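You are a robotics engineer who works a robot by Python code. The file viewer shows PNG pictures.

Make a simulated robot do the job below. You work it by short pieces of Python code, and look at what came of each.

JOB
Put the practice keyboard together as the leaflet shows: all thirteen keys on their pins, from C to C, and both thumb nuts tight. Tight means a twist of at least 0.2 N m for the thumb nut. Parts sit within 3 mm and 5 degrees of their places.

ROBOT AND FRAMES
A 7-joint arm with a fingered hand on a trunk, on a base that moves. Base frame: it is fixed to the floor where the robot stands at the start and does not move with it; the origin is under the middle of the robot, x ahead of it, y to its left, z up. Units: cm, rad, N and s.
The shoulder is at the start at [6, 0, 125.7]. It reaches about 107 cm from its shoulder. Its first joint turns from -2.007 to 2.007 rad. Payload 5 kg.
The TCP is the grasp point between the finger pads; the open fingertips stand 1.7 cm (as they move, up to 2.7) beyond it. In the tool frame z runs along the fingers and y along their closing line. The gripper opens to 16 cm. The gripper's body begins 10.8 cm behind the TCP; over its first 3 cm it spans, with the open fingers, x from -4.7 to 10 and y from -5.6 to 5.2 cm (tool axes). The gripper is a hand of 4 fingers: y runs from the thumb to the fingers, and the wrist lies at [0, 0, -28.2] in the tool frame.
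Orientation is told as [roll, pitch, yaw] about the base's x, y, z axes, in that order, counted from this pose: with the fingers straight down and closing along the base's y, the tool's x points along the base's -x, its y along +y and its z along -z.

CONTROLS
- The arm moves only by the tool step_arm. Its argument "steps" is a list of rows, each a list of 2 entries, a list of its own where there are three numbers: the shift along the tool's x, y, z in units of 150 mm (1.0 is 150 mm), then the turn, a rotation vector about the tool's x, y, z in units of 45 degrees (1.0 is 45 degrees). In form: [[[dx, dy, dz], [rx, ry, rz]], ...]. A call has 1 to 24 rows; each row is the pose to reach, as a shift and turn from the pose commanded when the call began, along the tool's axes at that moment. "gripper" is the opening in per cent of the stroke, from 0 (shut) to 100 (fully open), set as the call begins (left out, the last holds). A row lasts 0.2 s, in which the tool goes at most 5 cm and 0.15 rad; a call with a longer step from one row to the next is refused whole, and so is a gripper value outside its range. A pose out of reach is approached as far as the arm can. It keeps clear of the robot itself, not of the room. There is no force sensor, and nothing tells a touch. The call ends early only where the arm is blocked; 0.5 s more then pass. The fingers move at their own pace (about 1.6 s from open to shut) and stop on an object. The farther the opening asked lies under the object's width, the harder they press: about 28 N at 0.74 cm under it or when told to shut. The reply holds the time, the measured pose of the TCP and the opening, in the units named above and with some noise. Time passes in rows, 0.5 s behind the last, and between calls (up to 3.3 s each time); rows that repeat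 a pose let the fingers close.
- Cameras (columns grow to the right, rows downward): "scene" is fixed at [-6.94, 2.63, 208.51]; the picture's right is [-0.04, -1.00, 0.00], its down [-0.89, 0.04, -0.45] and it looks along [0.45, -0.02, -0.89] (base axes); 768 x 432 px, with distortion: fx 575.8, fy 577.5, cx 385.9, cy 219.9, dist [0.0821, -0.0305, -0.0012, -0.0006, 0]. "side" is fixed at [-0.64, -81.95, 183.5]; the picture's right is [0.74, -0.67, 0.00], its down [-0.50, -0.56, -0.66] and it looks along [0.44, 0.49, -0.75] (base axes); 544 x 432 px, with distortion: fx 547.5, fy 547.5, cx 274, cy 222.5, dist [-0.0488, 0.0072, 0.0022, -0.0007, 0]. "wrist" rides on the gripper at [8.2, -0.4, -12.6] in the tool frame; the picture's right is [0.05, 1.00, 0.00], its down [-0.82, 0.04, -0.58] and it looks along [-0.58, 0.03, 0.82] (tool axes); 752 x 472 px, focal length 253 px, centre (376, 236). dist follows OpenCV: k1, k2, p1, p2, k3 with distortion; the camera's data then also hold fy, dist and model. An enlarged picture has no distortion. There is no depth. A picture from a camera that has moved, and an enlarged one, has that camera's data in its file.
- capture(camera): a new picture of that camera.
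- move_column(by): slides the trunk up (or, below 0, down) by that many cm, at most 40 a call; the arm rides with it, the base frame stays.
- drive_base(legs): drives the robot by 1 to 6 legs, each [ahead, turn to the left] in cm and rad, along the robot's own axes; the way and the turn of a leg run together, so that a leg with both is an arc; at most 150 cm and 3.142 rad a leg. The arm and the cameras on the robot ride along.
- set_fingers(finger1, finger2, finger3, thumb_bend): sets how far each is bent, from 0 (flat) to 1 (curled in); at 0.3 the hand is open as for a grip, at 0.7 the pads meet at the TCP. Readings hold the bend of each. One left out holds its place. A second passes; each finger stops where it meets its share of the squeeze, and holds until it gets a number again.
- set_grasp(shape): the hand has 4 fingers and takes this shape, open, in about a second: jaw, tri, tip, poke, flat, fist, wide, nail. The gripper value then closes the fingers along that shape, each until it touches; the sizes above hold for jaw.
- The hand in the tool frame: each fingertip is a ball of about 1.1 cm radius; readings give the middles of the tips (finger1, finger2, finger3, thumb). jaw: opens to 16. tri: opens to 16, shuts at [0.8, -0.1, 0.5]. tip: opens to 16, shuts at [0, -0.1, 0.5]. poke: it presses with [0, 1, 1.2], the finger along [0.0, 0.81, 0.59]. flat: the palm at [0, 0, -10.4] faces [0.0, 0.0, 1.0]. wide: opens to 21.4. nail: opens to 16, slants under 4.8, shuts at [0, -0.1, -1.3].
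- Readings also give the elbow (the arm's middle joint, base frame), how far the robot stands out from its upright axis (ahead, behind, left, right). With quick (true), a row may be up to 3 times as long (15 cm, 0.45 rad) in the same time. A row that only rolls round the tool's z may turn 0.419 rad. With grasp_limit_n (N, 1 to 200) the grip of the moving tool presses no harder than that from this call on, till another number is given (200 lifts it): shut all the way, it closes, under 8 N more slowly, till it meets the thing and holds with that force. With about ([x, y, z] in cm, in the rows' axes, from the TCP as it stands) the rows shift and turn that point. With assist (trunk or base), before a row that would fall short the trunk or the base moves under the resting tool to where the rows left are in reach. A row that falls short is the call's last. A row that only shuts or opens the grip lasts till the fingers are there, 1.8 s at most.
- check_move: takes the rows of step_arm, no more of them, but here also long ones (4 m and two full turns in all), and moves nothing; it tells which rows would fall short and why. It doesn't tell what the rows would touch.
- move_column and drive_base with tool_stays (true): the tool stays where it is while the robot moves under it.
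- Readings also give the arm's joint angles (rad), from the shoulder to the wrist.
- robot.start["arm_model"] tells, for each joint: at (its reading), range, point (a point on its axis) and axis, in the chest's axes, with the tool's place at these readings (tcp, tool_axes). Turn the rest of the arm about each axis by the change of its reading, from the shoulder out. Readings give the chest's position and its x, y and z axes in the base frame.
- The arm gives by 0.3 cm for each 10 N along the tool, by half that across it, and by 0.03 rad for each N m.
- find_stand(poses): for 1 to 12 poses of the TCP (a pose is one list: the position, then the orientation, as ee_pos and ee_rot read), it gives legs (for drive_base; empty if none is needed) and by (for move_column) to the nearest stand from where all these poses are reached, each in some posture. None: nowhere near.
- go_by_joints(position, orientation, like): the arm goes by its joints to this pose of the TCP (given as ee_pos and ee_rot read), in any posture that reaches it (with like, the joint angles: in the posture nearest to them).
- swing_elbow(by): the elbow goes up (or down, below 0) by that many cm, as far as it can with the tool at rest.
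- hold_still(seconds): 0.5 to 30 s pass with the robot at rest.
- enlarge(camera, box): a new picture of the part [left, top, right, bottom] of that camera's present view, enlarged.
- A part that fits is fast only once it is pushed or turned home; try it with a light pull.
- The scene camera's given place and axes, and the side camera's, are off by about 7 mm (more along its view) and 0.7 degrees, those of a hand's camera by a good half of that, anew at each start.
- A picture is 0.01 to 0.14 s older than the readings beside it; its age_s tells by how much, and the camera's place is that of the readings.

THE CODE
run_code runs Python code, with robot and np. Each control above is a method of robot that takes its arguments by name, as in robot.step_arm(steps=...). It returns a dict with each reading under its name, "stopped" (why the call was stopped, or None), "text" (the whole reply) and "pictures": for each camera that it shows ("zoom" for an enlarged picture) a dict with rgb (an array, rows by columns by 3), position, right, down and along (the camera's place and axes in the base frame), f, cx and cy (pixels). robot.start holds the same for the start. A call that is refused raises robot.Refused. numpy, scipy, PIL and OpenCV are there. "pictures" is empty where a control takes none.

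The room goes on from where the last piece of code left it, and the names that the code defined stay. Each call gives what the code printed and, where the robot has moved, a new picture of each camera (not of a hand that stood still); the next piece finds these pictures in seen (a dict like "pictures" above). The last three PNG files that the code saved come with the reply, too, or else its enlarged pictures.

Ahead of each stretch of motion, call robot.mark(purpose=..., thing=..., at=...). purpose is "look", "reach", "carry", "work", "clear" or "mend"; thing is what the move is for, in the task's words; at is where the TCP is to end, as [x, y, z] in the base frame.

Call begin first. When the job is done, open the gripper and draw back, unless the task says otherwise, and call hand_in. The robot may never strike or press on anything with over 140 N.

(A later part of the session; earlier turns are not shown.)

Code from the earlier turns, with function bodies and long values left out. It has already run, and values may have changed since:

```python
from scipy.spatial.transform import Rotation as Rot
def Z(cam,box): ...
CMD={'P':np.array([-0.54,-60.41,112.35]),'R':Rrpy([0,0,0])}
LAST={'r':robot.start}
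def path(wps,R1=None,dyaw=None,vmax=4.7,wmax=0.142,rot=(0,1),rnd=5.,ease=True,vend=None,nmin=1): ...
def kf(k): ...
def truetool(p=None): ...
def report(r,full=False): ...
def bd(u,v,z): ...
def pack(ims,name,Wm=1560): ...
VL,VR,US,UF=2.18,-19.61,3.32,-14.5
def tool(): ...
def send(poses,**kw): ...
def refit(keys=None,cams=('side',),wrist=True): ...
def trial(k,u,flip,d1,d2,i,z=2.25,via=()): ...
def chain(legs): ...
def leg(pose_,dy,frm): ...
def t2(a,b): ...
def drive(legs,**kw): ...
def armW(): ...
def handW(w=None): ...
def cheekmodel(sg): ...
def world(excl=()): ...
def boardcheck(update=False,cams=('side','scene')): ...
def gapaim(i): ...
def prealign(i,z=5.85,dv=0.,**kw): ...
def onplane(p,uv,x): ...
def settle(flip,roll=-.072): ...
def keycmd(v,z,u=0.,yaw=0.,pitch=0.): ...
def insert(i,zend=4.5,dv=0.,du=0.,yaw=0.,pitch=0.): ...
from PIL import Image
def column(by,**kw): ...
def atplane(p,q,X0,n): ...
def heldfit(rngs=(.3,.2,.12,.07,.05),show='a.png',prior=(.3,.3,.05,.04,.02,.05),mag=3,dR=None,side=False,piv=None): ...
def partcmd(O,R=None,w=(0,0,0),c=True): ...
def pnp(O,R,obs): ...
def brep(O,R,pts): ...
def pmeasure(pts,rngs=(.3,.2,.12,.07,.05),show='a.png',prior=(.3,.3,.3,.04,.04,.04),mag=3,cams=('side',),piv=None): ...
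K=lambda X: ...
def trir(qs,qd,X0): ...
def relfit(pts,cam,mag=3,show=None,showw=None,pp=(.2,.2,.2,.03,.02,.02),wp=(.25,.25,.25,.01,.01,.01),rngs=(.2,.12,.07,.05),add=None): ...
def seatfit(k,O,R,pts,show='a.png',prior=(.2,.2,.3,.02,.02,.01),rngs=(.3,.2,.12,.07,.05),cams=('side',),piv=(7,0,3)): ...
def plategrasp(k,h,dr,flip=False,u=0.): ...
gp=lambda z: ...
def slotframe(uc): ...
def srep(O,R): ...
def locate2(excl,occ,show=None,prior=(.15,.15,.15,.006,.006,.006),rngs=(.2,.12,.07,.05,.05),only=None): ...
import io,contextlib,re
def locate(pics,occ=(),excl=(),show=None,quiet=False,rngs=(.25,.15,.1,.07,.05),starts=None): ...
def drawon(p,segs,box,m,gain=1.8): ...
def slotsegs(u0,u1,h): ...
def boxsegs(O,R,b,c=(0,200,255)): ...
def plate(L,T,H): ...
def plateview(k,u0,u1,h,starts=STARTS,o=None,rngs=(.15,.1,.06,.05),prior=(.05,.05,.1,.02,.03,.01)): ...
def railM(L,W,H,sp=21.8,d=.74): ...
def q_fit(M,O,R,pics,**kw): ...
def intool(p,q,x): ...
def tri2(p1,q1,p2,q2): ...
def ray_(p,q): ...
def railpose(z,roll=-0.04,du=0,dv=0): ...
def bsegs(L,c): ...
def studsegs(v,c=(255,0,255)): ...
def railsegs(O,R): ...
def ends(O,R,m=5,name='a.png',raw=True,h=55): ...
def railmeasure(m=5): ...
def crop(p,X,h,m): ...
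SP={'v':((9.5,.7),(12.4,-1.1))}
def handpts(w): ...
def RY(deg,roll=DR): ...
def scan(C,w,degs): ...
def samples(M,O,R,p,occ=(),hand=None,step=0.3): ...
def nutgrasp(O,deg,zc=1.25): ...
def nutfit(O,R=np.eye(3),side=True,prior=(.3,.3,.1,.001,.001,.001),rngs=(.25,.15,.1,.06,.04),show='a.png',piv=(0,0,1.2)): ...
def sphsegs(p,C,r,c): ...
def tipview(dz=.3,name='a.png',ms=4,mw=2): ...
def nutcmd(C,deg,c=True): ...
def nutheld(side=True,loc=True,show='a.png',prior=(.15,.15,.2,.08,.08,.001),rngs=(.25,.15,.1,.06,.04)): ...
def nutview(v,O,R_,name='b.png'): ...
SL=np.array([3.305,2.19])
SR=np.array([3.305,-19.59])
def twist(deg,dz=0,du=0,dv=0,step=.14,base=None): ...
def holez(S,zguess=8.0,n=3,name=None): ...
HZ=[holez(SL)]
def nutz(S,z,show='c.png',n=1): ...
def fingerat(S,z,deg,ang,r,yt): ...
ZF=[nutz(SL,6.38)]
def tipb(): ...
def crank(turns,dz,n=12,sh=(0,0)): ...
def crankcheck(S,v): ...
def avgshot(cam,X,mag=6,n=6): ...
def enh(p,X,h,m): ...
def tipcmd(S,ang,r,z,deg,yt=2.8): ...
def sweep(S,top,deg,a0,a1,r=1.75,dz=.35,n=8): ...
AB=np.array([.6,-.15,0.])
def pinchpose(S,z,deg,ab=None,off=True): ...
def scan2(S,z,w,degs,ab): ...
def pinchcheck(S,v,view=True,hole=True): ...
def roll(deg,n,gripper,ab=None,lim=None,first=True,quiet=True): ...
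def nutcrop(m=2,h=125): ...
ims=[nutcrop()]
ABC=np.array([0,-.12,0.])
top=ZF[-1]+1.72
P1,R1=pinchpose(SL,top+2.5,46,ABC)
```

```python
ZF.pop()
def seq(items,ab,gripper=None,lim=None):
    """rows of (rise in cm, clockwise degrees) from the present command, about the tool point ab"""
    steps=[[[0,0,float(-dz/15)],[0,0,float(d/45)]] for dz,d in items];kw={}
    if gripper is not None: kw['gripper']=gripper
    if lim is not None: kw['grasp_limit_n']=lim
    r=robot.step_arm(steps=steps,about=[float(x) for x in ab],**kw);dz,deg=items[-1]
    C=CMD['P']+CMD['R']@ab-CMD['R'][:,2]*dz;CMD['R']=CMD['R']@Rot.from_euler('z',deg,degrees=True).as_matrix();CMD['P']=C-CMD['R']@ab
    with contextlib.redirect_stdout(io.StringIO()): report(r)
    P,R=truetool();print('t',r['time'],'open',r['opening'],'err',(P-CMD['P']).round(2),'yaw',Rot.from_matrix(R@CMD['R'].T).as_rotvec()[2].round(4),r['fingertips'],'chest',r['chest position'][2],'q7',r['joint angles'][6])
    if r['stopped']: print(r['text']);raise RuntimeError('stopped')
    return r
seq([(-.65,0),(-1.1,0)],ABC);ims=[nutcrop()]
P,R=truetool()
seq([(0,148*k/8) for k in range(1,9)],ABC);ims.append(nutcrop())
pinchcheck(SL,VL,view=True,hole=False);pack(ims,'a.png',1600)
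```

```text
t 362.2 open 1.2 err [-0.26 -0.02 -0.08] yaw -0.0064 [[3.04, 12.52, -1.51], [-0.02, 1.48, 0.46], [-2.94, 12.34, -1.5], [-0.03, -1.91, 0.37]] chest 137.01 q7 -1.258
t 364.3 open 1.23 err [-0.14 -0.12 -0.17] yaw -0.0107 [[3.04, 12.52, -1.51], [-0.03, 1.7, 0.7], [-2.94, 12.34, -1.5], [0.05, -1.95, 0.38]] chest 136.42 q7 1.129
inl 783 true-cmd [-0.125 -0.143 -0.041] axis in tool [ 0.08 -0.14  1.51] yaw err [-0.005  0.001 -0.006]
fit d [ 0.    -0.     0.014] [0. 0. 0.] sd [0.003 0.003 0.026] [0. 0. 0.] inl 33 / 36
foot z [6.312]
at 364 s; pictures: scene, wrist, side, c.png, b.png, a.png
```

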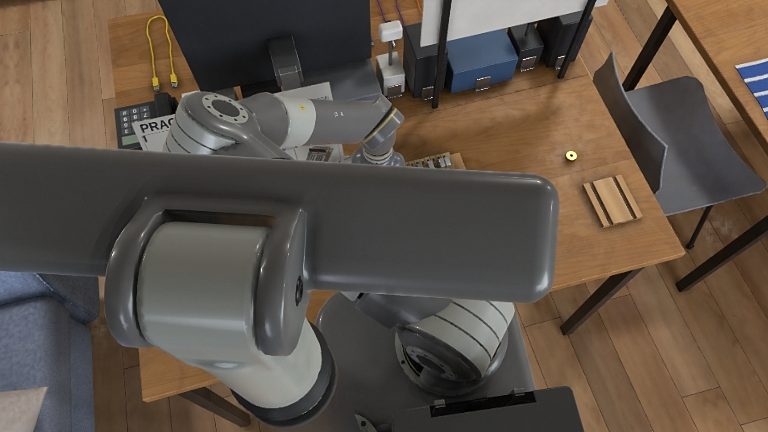

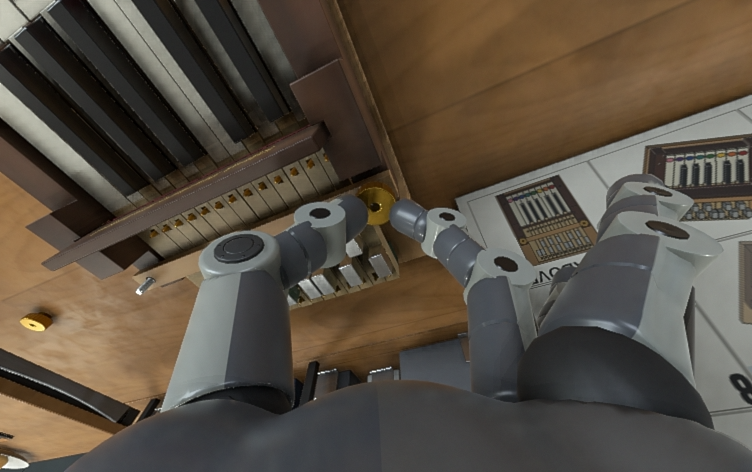

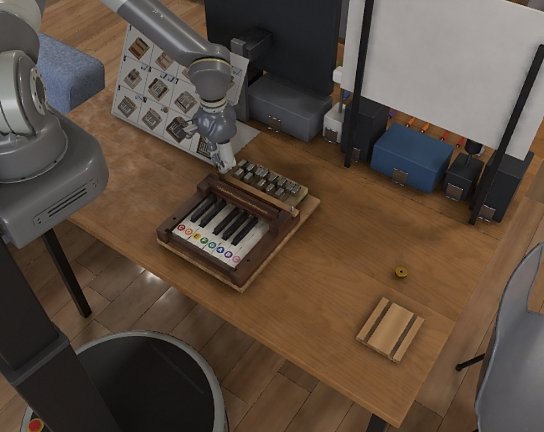

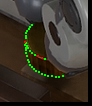

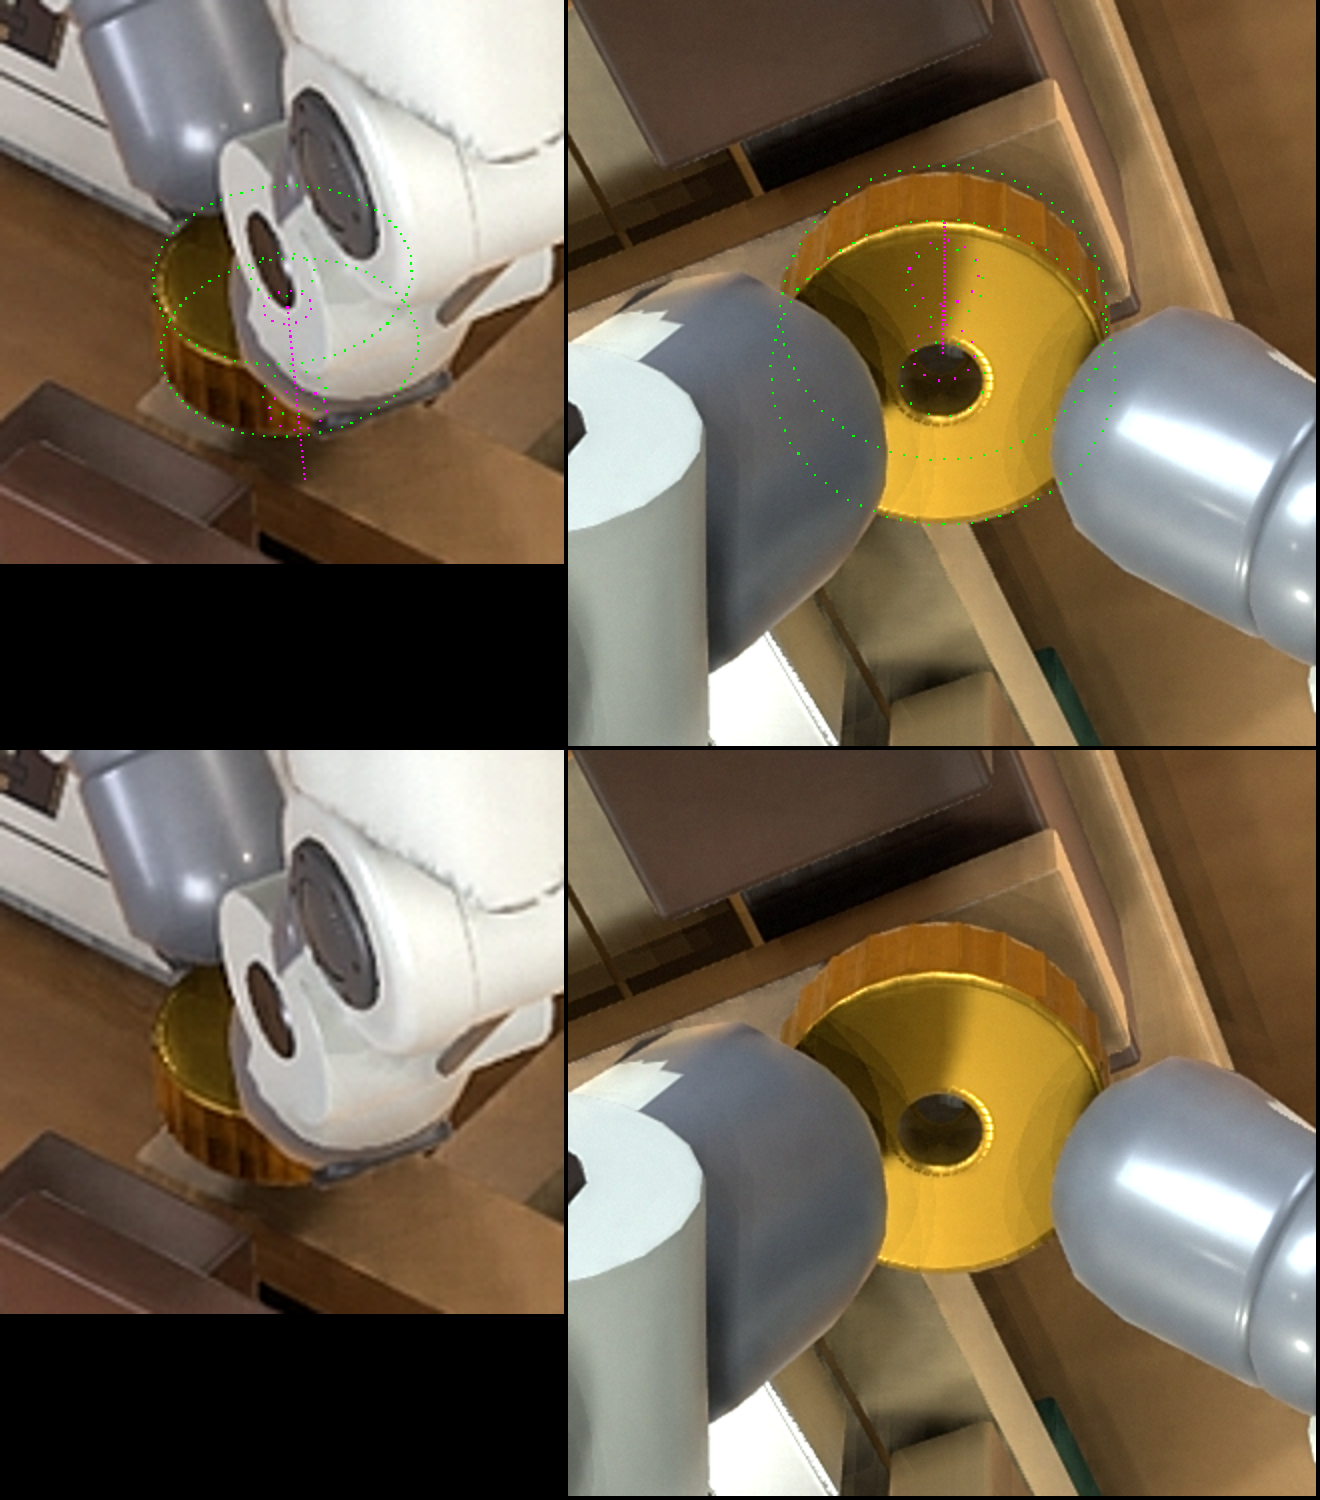

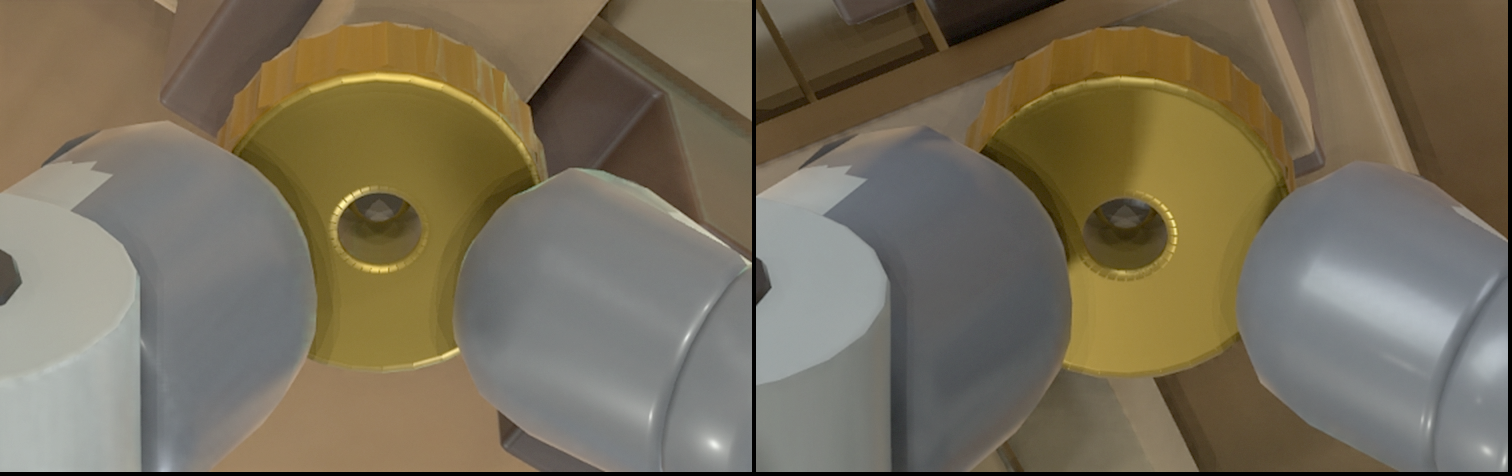

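```python
ZF.pop()
seq([(.5,0),(1.0,-4),(1.0,-26),(1.0,-47),(1.0,-68)],ABC)
pinchcheck(SL,VL,view=True,hole=True);print(ZF,HZ)
```

```text
t 365.8 open 1.18 err [-0.12 -0.02 -0.19] yaw -0.002 [[3.04, 12.52, -1.51], [-0.08, 1.68, 0.53], [-2.94, 12.34, -1.5], [-0.07, -1.77, 0.42]] chest 136.27 q7 0.002
inl 694 true-cmd [-0.245 -0.091 -0.104] axis in tool [ 0.02 -0.17  2.45] yaw err [-0.003 -0.002 -0.002]
fit d [ 0.    -0.     0.002] [0. 0. 0.] sd [0.003 0.003 0.015] [0. 0. 0.] inl 78 / 88
foot z [6.3]
hole z [7.968] lat 0.007 area 2147.0
[np.float64(6.354432029233749), np.float64(6.352118443743265), np.float64(6.348998801291586), np.float64(6.332475859711309), np.float64(6.336107386381599), np.float64(6.318143919402772), np.float64(6.300345570517905)] [np.float64(8.02836578355918), np.float64(8.125496598913188), np.float64(8.00959068622799), np.float64(7.996665614798373), np.float64(8.003766479036463), np.float64(7.990707480888248), np.float64(7.967517060223542)]
at 366 s; pictures: scene, wrist, side, c.png, b.png
```

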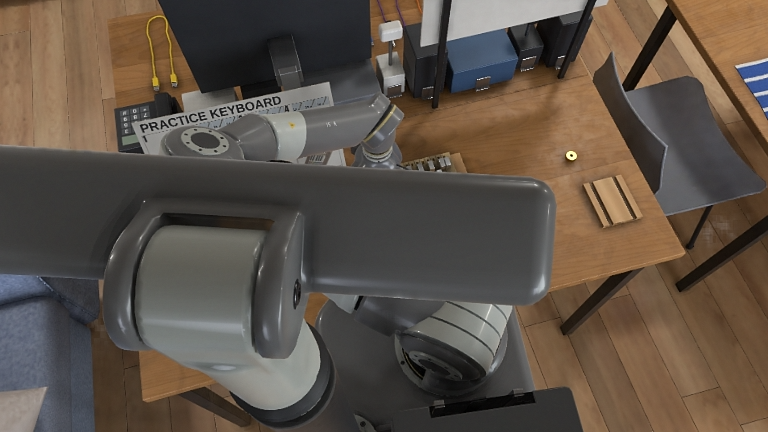

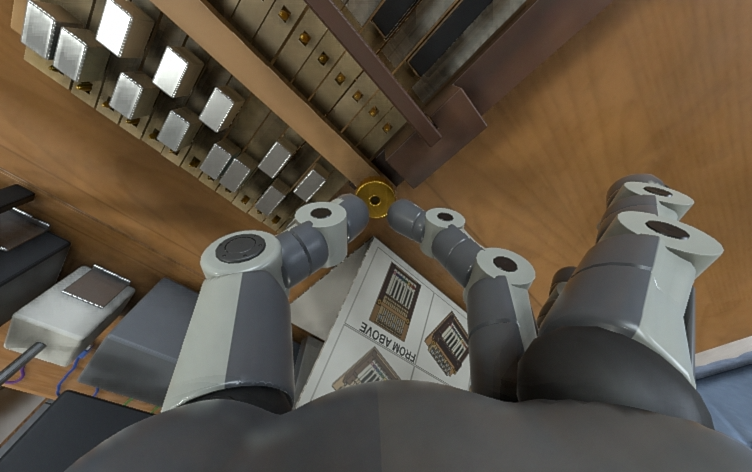

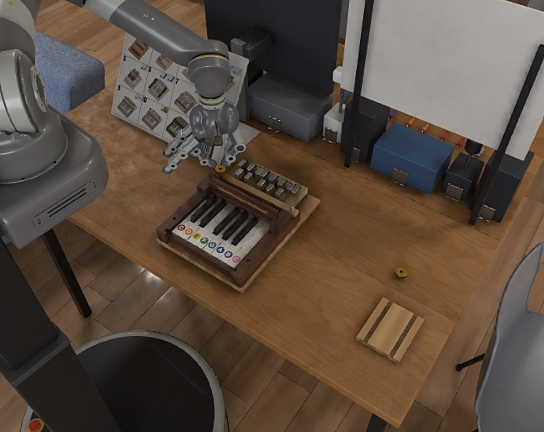

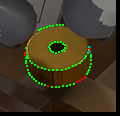

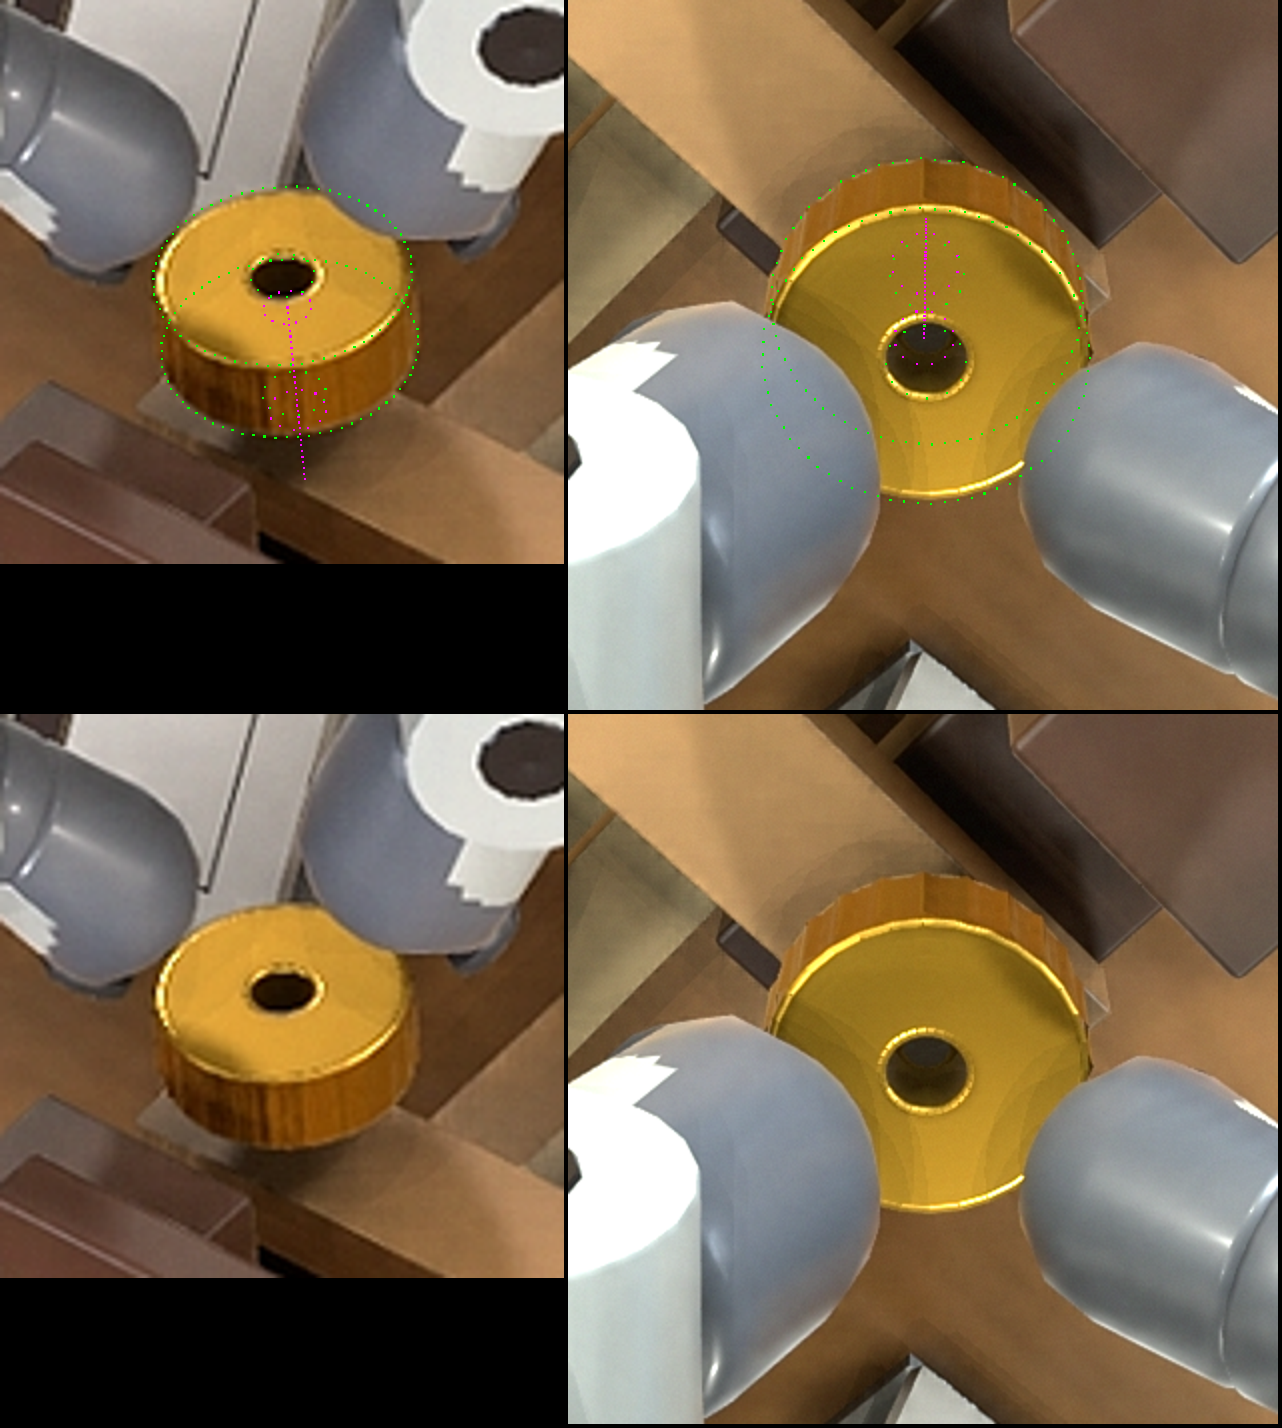

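```python
def lin(a,b,z,step=22.):
    n=int(np.ceil(abs(b-a)/step));return [(z,a+(b-a)*k/n) for k in range(1,n+1)]
def clutch(back,fwd,down,ab=ABC,gripper=None,end=None,up=1.15):
    """from the raised pose: turn back, press down, turn on, rise (and turn back by end)"""
    it=lin(0,-back,0)+[(-down*.6,-back),(-down,-back)]+lin(-back,fwd-back,-down,19.)+[(-down+up*.55,fwd-back),(-down+up,fwd-back-3)]
    if end: it+=lin(fwd-back-3,fwd-back-end,-down+up)
    return seq(it,ab,gripper=gripper)
clutch(80,148,1.15,gripper=4.5,up=1.15)
clutch(145,148,1.19,end=68,up=1.15)
pinchcheck(SL,VL,view=True,hole=True);print(np.round(HZ,3))
```

```text
t 369.4 open 0.86 err [-0.1  -0.12 -0.21] yaw -0.0027 [[3.05, 12.35, -1.5], [-0.03, 1.39, 0.59], [-3.0, 12.28, -1.33], [0.07, -1.59, 0.46]] chest 136.75 q7 1.07
t 374.3 open 0.71 err [-0.12 -0.13 -0.18] yaw -0.0007 [[2.97, 12.54, -1.49], [0.06, 1.47, 0.55], [-3.0, 12.28, -1.33], [-0.05, -1.67, 0.51]] chest 136.86 q7 -0.017
inl 697 true-cmd [-0.161 -0.136 -0.033] axis in tool [ 0.03 -0.09  2.49] yaw err [-0.002  0.003 -0.001]
fit d [ 0.    -0.    -0.058] [0. 0. 0.] sd [0.003 0.003 0.015] [0. 0. 0.] inl 76 / 92
foot z [6.222]
hole z [7.892] lat 0.005 area 2150.0
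[8.028 8.125 8.01  7.997 8.004 7.991 7.968 7.892]
at 374 s; pictures: scene, wrist, side, c.png, b.png
```

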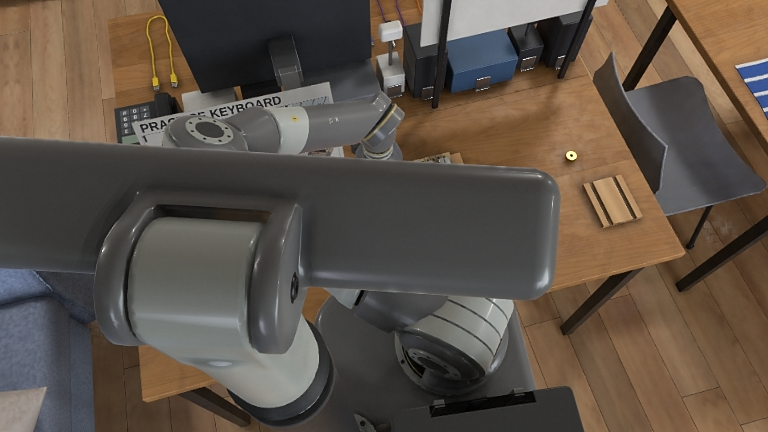

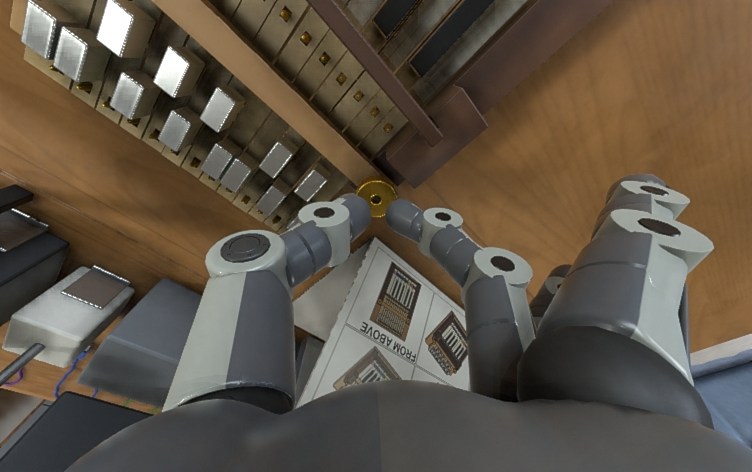

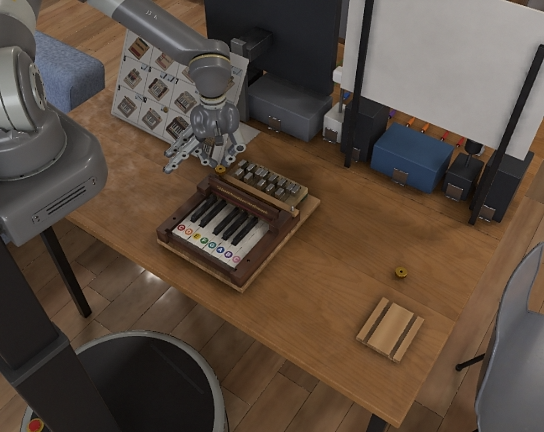

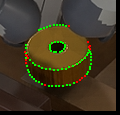

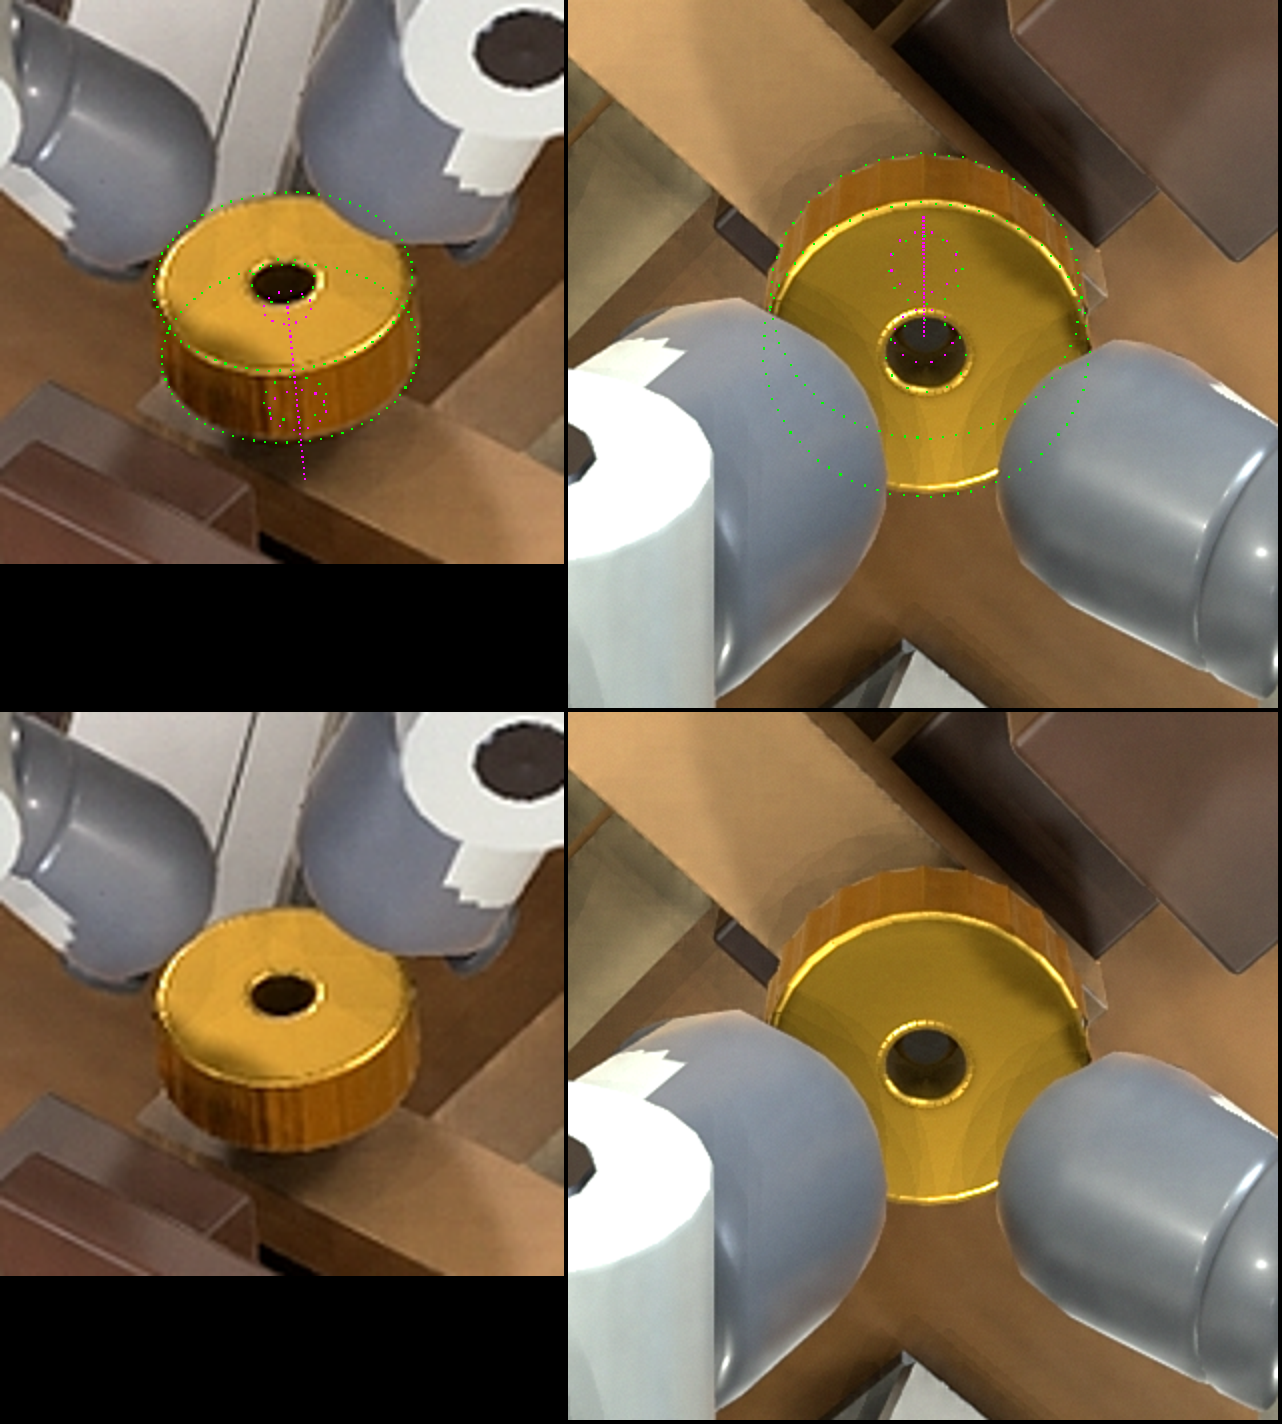

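```python
clutch(80,148,1.2);clutch(145,148,1.19);clutch(145,148,1.19,end=68)
ZF[-1]-=.09;pinchcheck(SL,VL,view=True,hole=True);print(np.round(HZ,3))
```

```text
t 377.9 open 0.62 err [-0.1  -0.07 -0.17] yaw -0.0056 [[2.97, 12.54, -1.49], [0.01, 1.57, 0.69], [-3.0, 12.28, -1.33], [-0.05, -1.67, 0.51]] chest 136.95 q7 1.059
t 382.2 open 0.87 err [-0.1  -0.08 -0.21] yaw -0.0062 [[2.97, 12.54, -1.49], [0.0, 1.73, 0.69], [-3.0, 12.28, -1.33], [-0.01, -1.67, 0.38]] chest 136.64 q7 1.061
t 387.3 open 0.79 err [-0.13  0.04 -0.19] yaw 0.0007 [[2.97, 12.54, -1.49], [0.01, 1.51, 0.6], [-3.0, 12.28, -1.33], [-0.01, -1.67, 0.38]] chest 136.42 q7 -0.051
inl 679 true-cmd [-0.181 -0.152 -0.125] axis in tool [ 0.01 -0.09  2.44] yaw err [-0.002 -0.001 -0.005]
fit d [ 0.    -0.    -0.006] [0. 0. 0.] sd [0.003 0.003 0.014] [0. 0. 0.] inl 79 / 88
foot z [6.106]
hole z [7.784] lat 0.013 area 2150.0
[8.028 8.125 8.01  7.997 8.004 7.991 7.968 7.892 7.784]
at 387 s; pictures: scene, wrist, side, c.png, b.png
```

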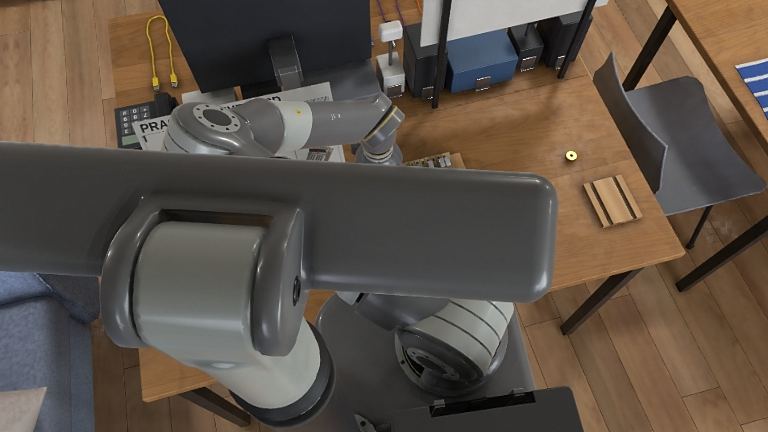

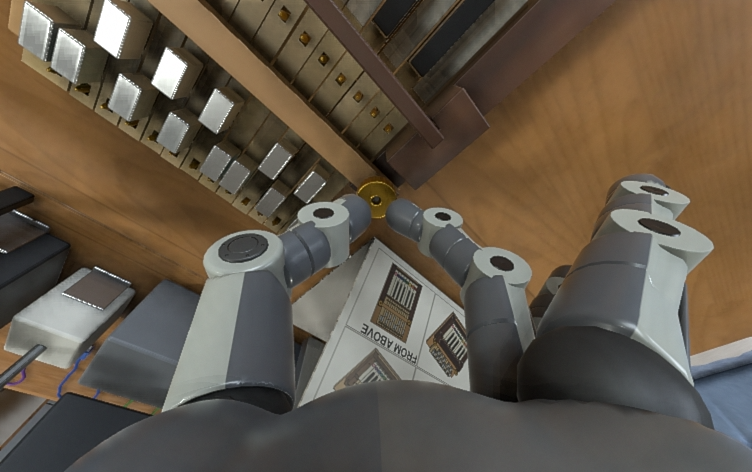

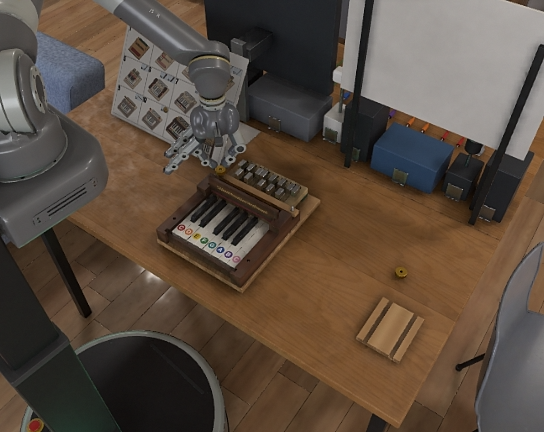

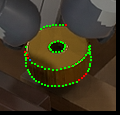

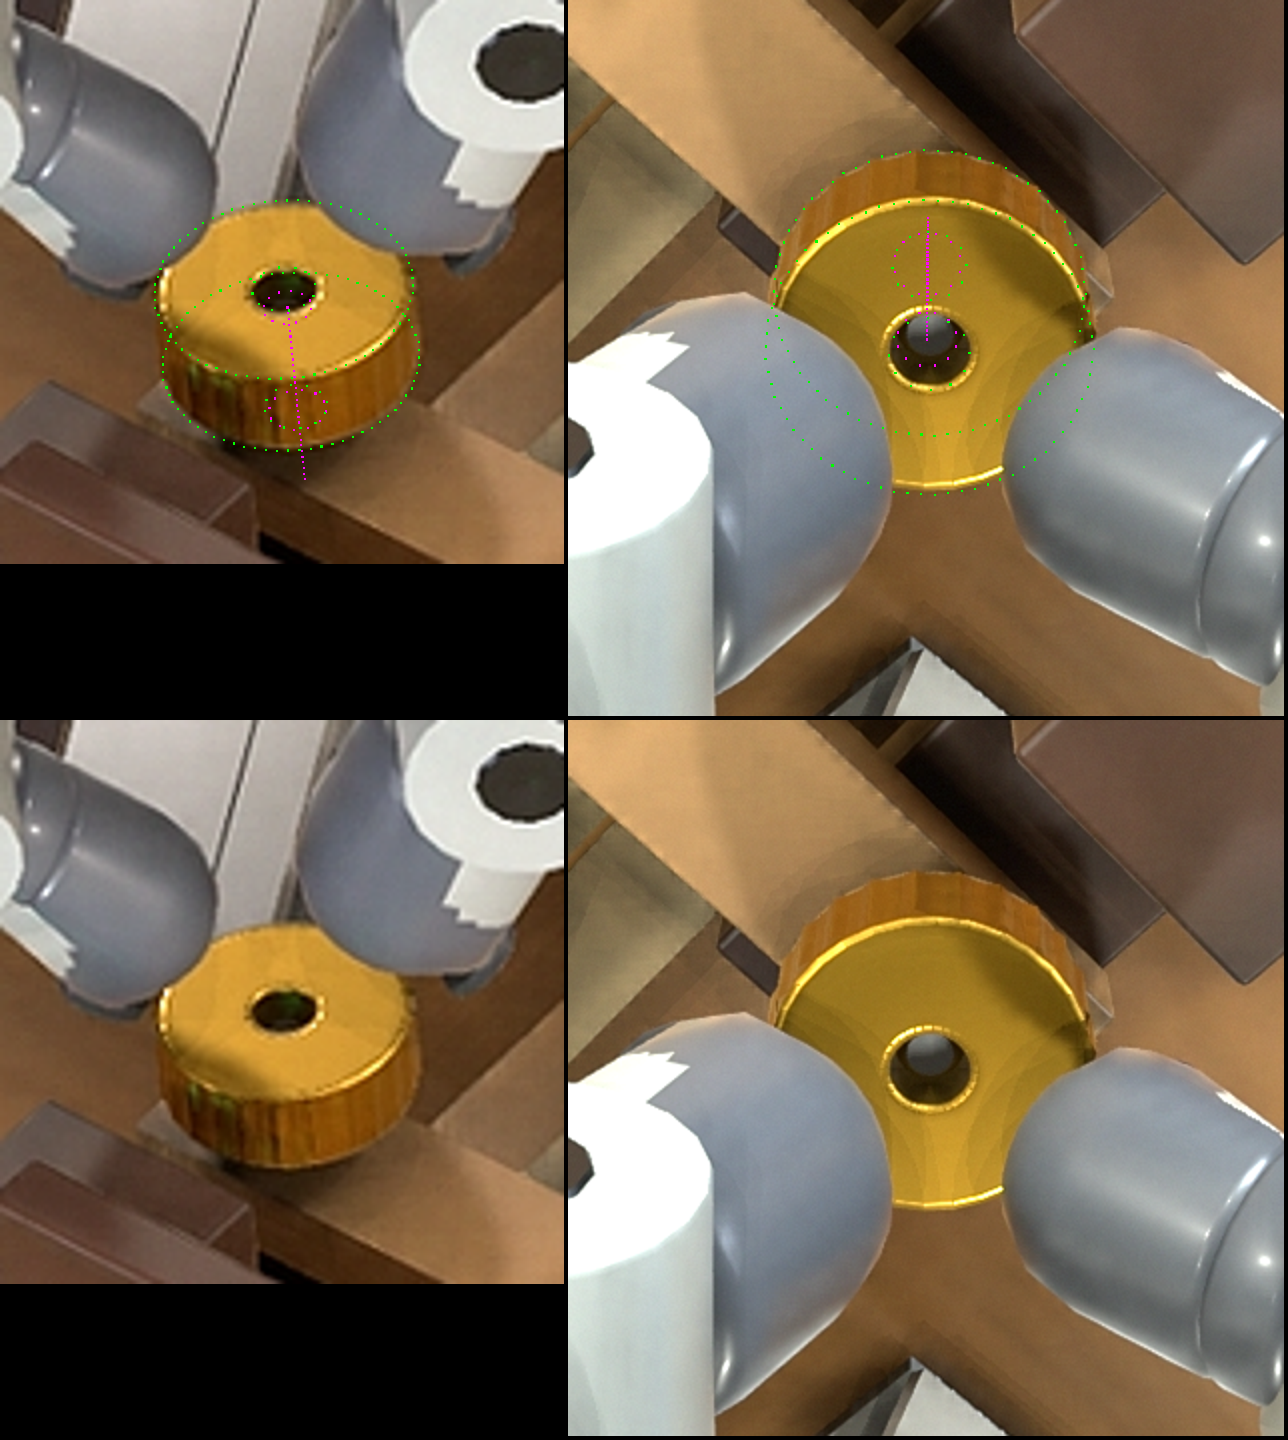

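```python
for i in range(4):
    clutch(80,148,1.19,end=68)
    pinchcheck(SL,VL,view=False,hole=True);d=(HZ[-2]-HZ[-1]+ZF[-2]-ZF[-1])/2;print('drop',round(d,3))
    if d<0.025: break
nutview(VL,bd(*SL,ZF[-1]),np.eye(3))
```

```text
t 391.5 open 0.66 err [-0.04  0.02 -0.21] yaw 0.0012 [[2.97, 12.54, -1.49], [-0.02, 1.44, 0.58], [-3.0, 12.28, -1.33], [0.0, -1.69, 0.34]] chest 136.51 q7 -0.059
inl 688 true-cmd [-0.172 -0.066 -0.059] axis in tool [ 0.09 -0.14  2.49] yaw err [-0.001  0.    -0.006]
fit d [ 0.    -0.    -0.024] [0. 0. 0.] sd [0.003 0.003 0.015] [0. 0. 0.] inl 81 / 93
foot z [6.062]
hole z [7.754] lat 0.013 area 2094.0
drop 0.037
t 395.8 open 0.67 err [-0.08  0.05 -0.19] yaw 0.0005 [[2.97, 12.54, -1.49], [-0.09, 1.35, 0.72], [-3.0, 12.28, -1.33], [0.02, -1.74, 0.4]] chest 136.6 q7 -0.066
inl 677 true-cmd [-0.231 -0.153 -0.082] axis in tool [-0.03 -0.14  2.47] yaw err [-0.005  0.004 -0.002]
fit d [ 0.    -0.    -0.016] [0. 0. 0.] sd [0.003 0.003 0.015] [0. 0. 0.] inl 75 / 89
foot z [6.026]
hole z [7.763] lat -0.001 area 1645.0
drop 0.013
at 396 s; pictures: scene, wrist, side, c.png, b.png
```

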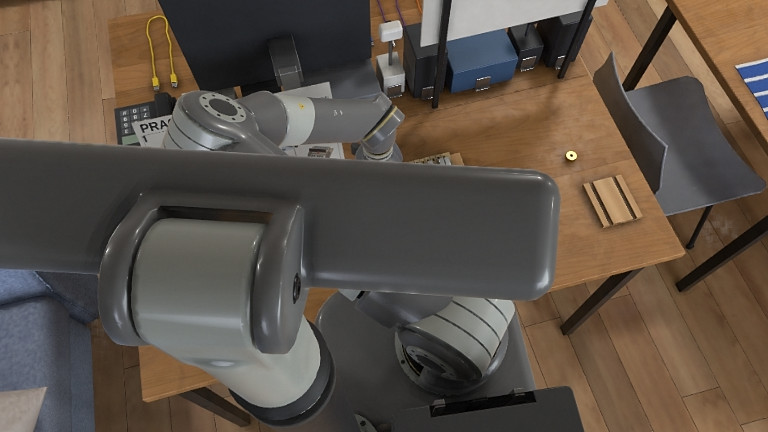

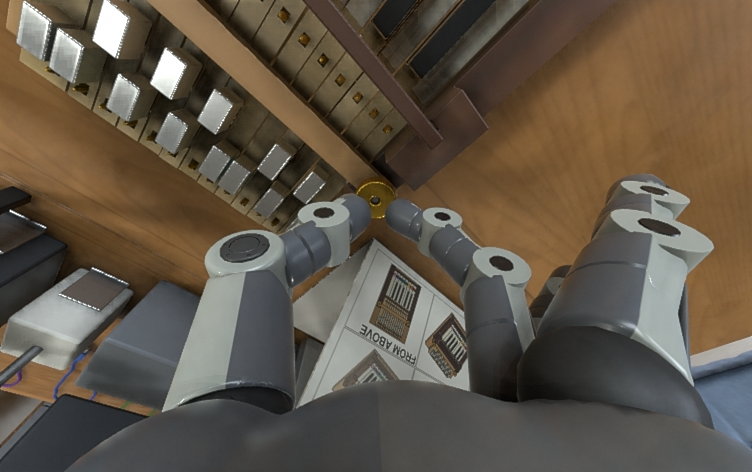

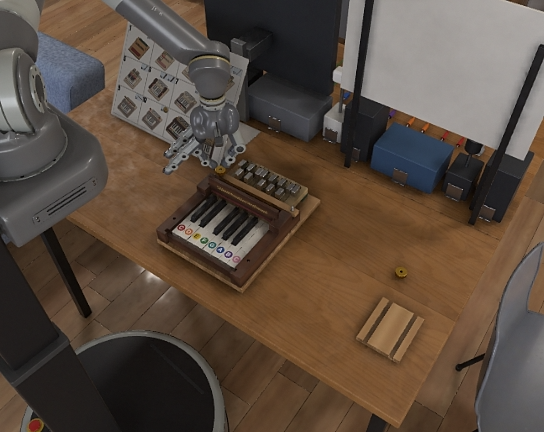

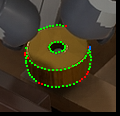

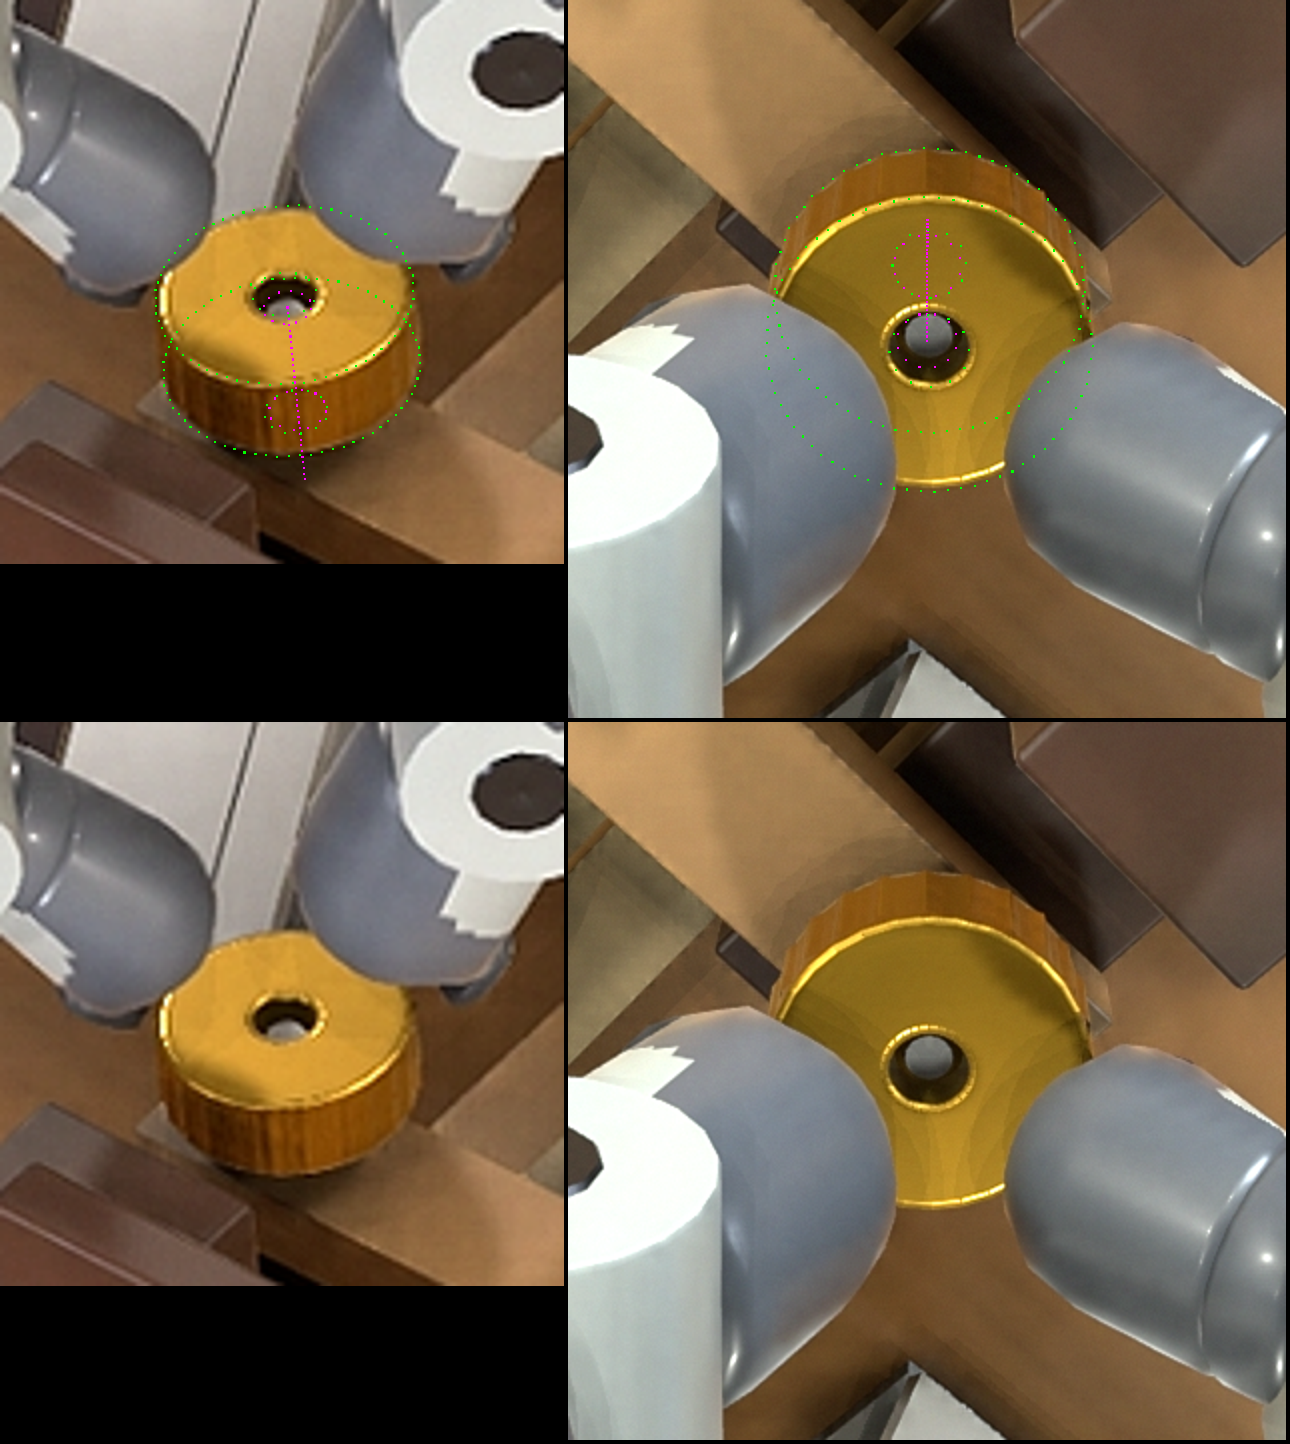

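```python
ZF[-1]=nutz(SL,ZF[-1],n=3)
for i in range(3):
    clutch(80,148,1.19,end=68)
    pinchcheck(SL,VL,view=False,hole=False);ZF[-1]=nutz(SL,ZF[-1],n=3);d=ZF[-2]-ZF[-1];print('drop',round(d,3))
    if d<0.026: break
nutview(VL,bd(*SL,ZF[-1]),np.eye(3))
```

```text
foot z [6.025 6.026 6.025]
t 400.0 open 0.7 err [-0.26 -0.06 -0.25] yaw 0.0005 [[2.97, 12.54, -1.49], [-0.03, 1.56, 0.67], [-3.0, 12.28, -1.33], [0.05, -1.59, 0.39]] chest 136.71 q7 -0.084
inl 688 true-cmd [-0.293 -0.184 -0.096] axis in tool [-0.08 -0.17  2.46] yaw err [-0.001  0.002 -0.002]
fit d [ 0.    -0.    -0.018] [0. 0. 0.] sd [0.003 0.003 0.015] [0. 0. 0.] inl 78 / 88
foot z [5.987]
foot z [5.987 5.987 5.987]
drop 0.038
t 404.2 open 0.83 err [-0.03 -0.14 -0.14] yaw -0.0024 [[2.97, 12.54, -1.49], [0.02, 1.42, 0.59], [-3.0, 12.28, -1.33], [0.05, -1.59, 0.39]] chest 136.75 q7 -0.086
inl 662 true-cmd [-0.16  -0.098 -0.155] axis in tool [ 0.07 -0.11  2.4 ] yaw err [-0.001  0.002 -0.004]
fit d [ 0.    -0.    -0.007] [-0. -0.  0.] sd [0.003 0.003 0.015] [0. 0. 0.] inl 81 / 89
foot z [5.96]
foot z [5.96  5.961 5.961]
drop 0.027
t 408.4 open 0.84 err [-0.18 -0.18 -0.24] yaw -0.0038 [[2.97, 12.54, -1.49], [-0.03, 1.49, 0.68], [-3.0, 12.28, -1.33], [0.05, -1.59, 0.39]] chest 136.69 q7 -0.098
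inl 685 true-cmd [-0.186 -0.158 -0.101] axis in tool [ 0.01 -0.1   2.44] yaw err [ 0.001  0.002 -0.004]
fit d [ 0.    -0.     0.023] [-0. -0.  0.] sd [0.003 0.003 0.015] [0. 0. 0.] inl 78 / 88
foot z [5.963]
foot z [5.963 5.963 5.963]
drop -0.003
at 408 s; pictures: scene, wrist, side, c.png, b.png
```

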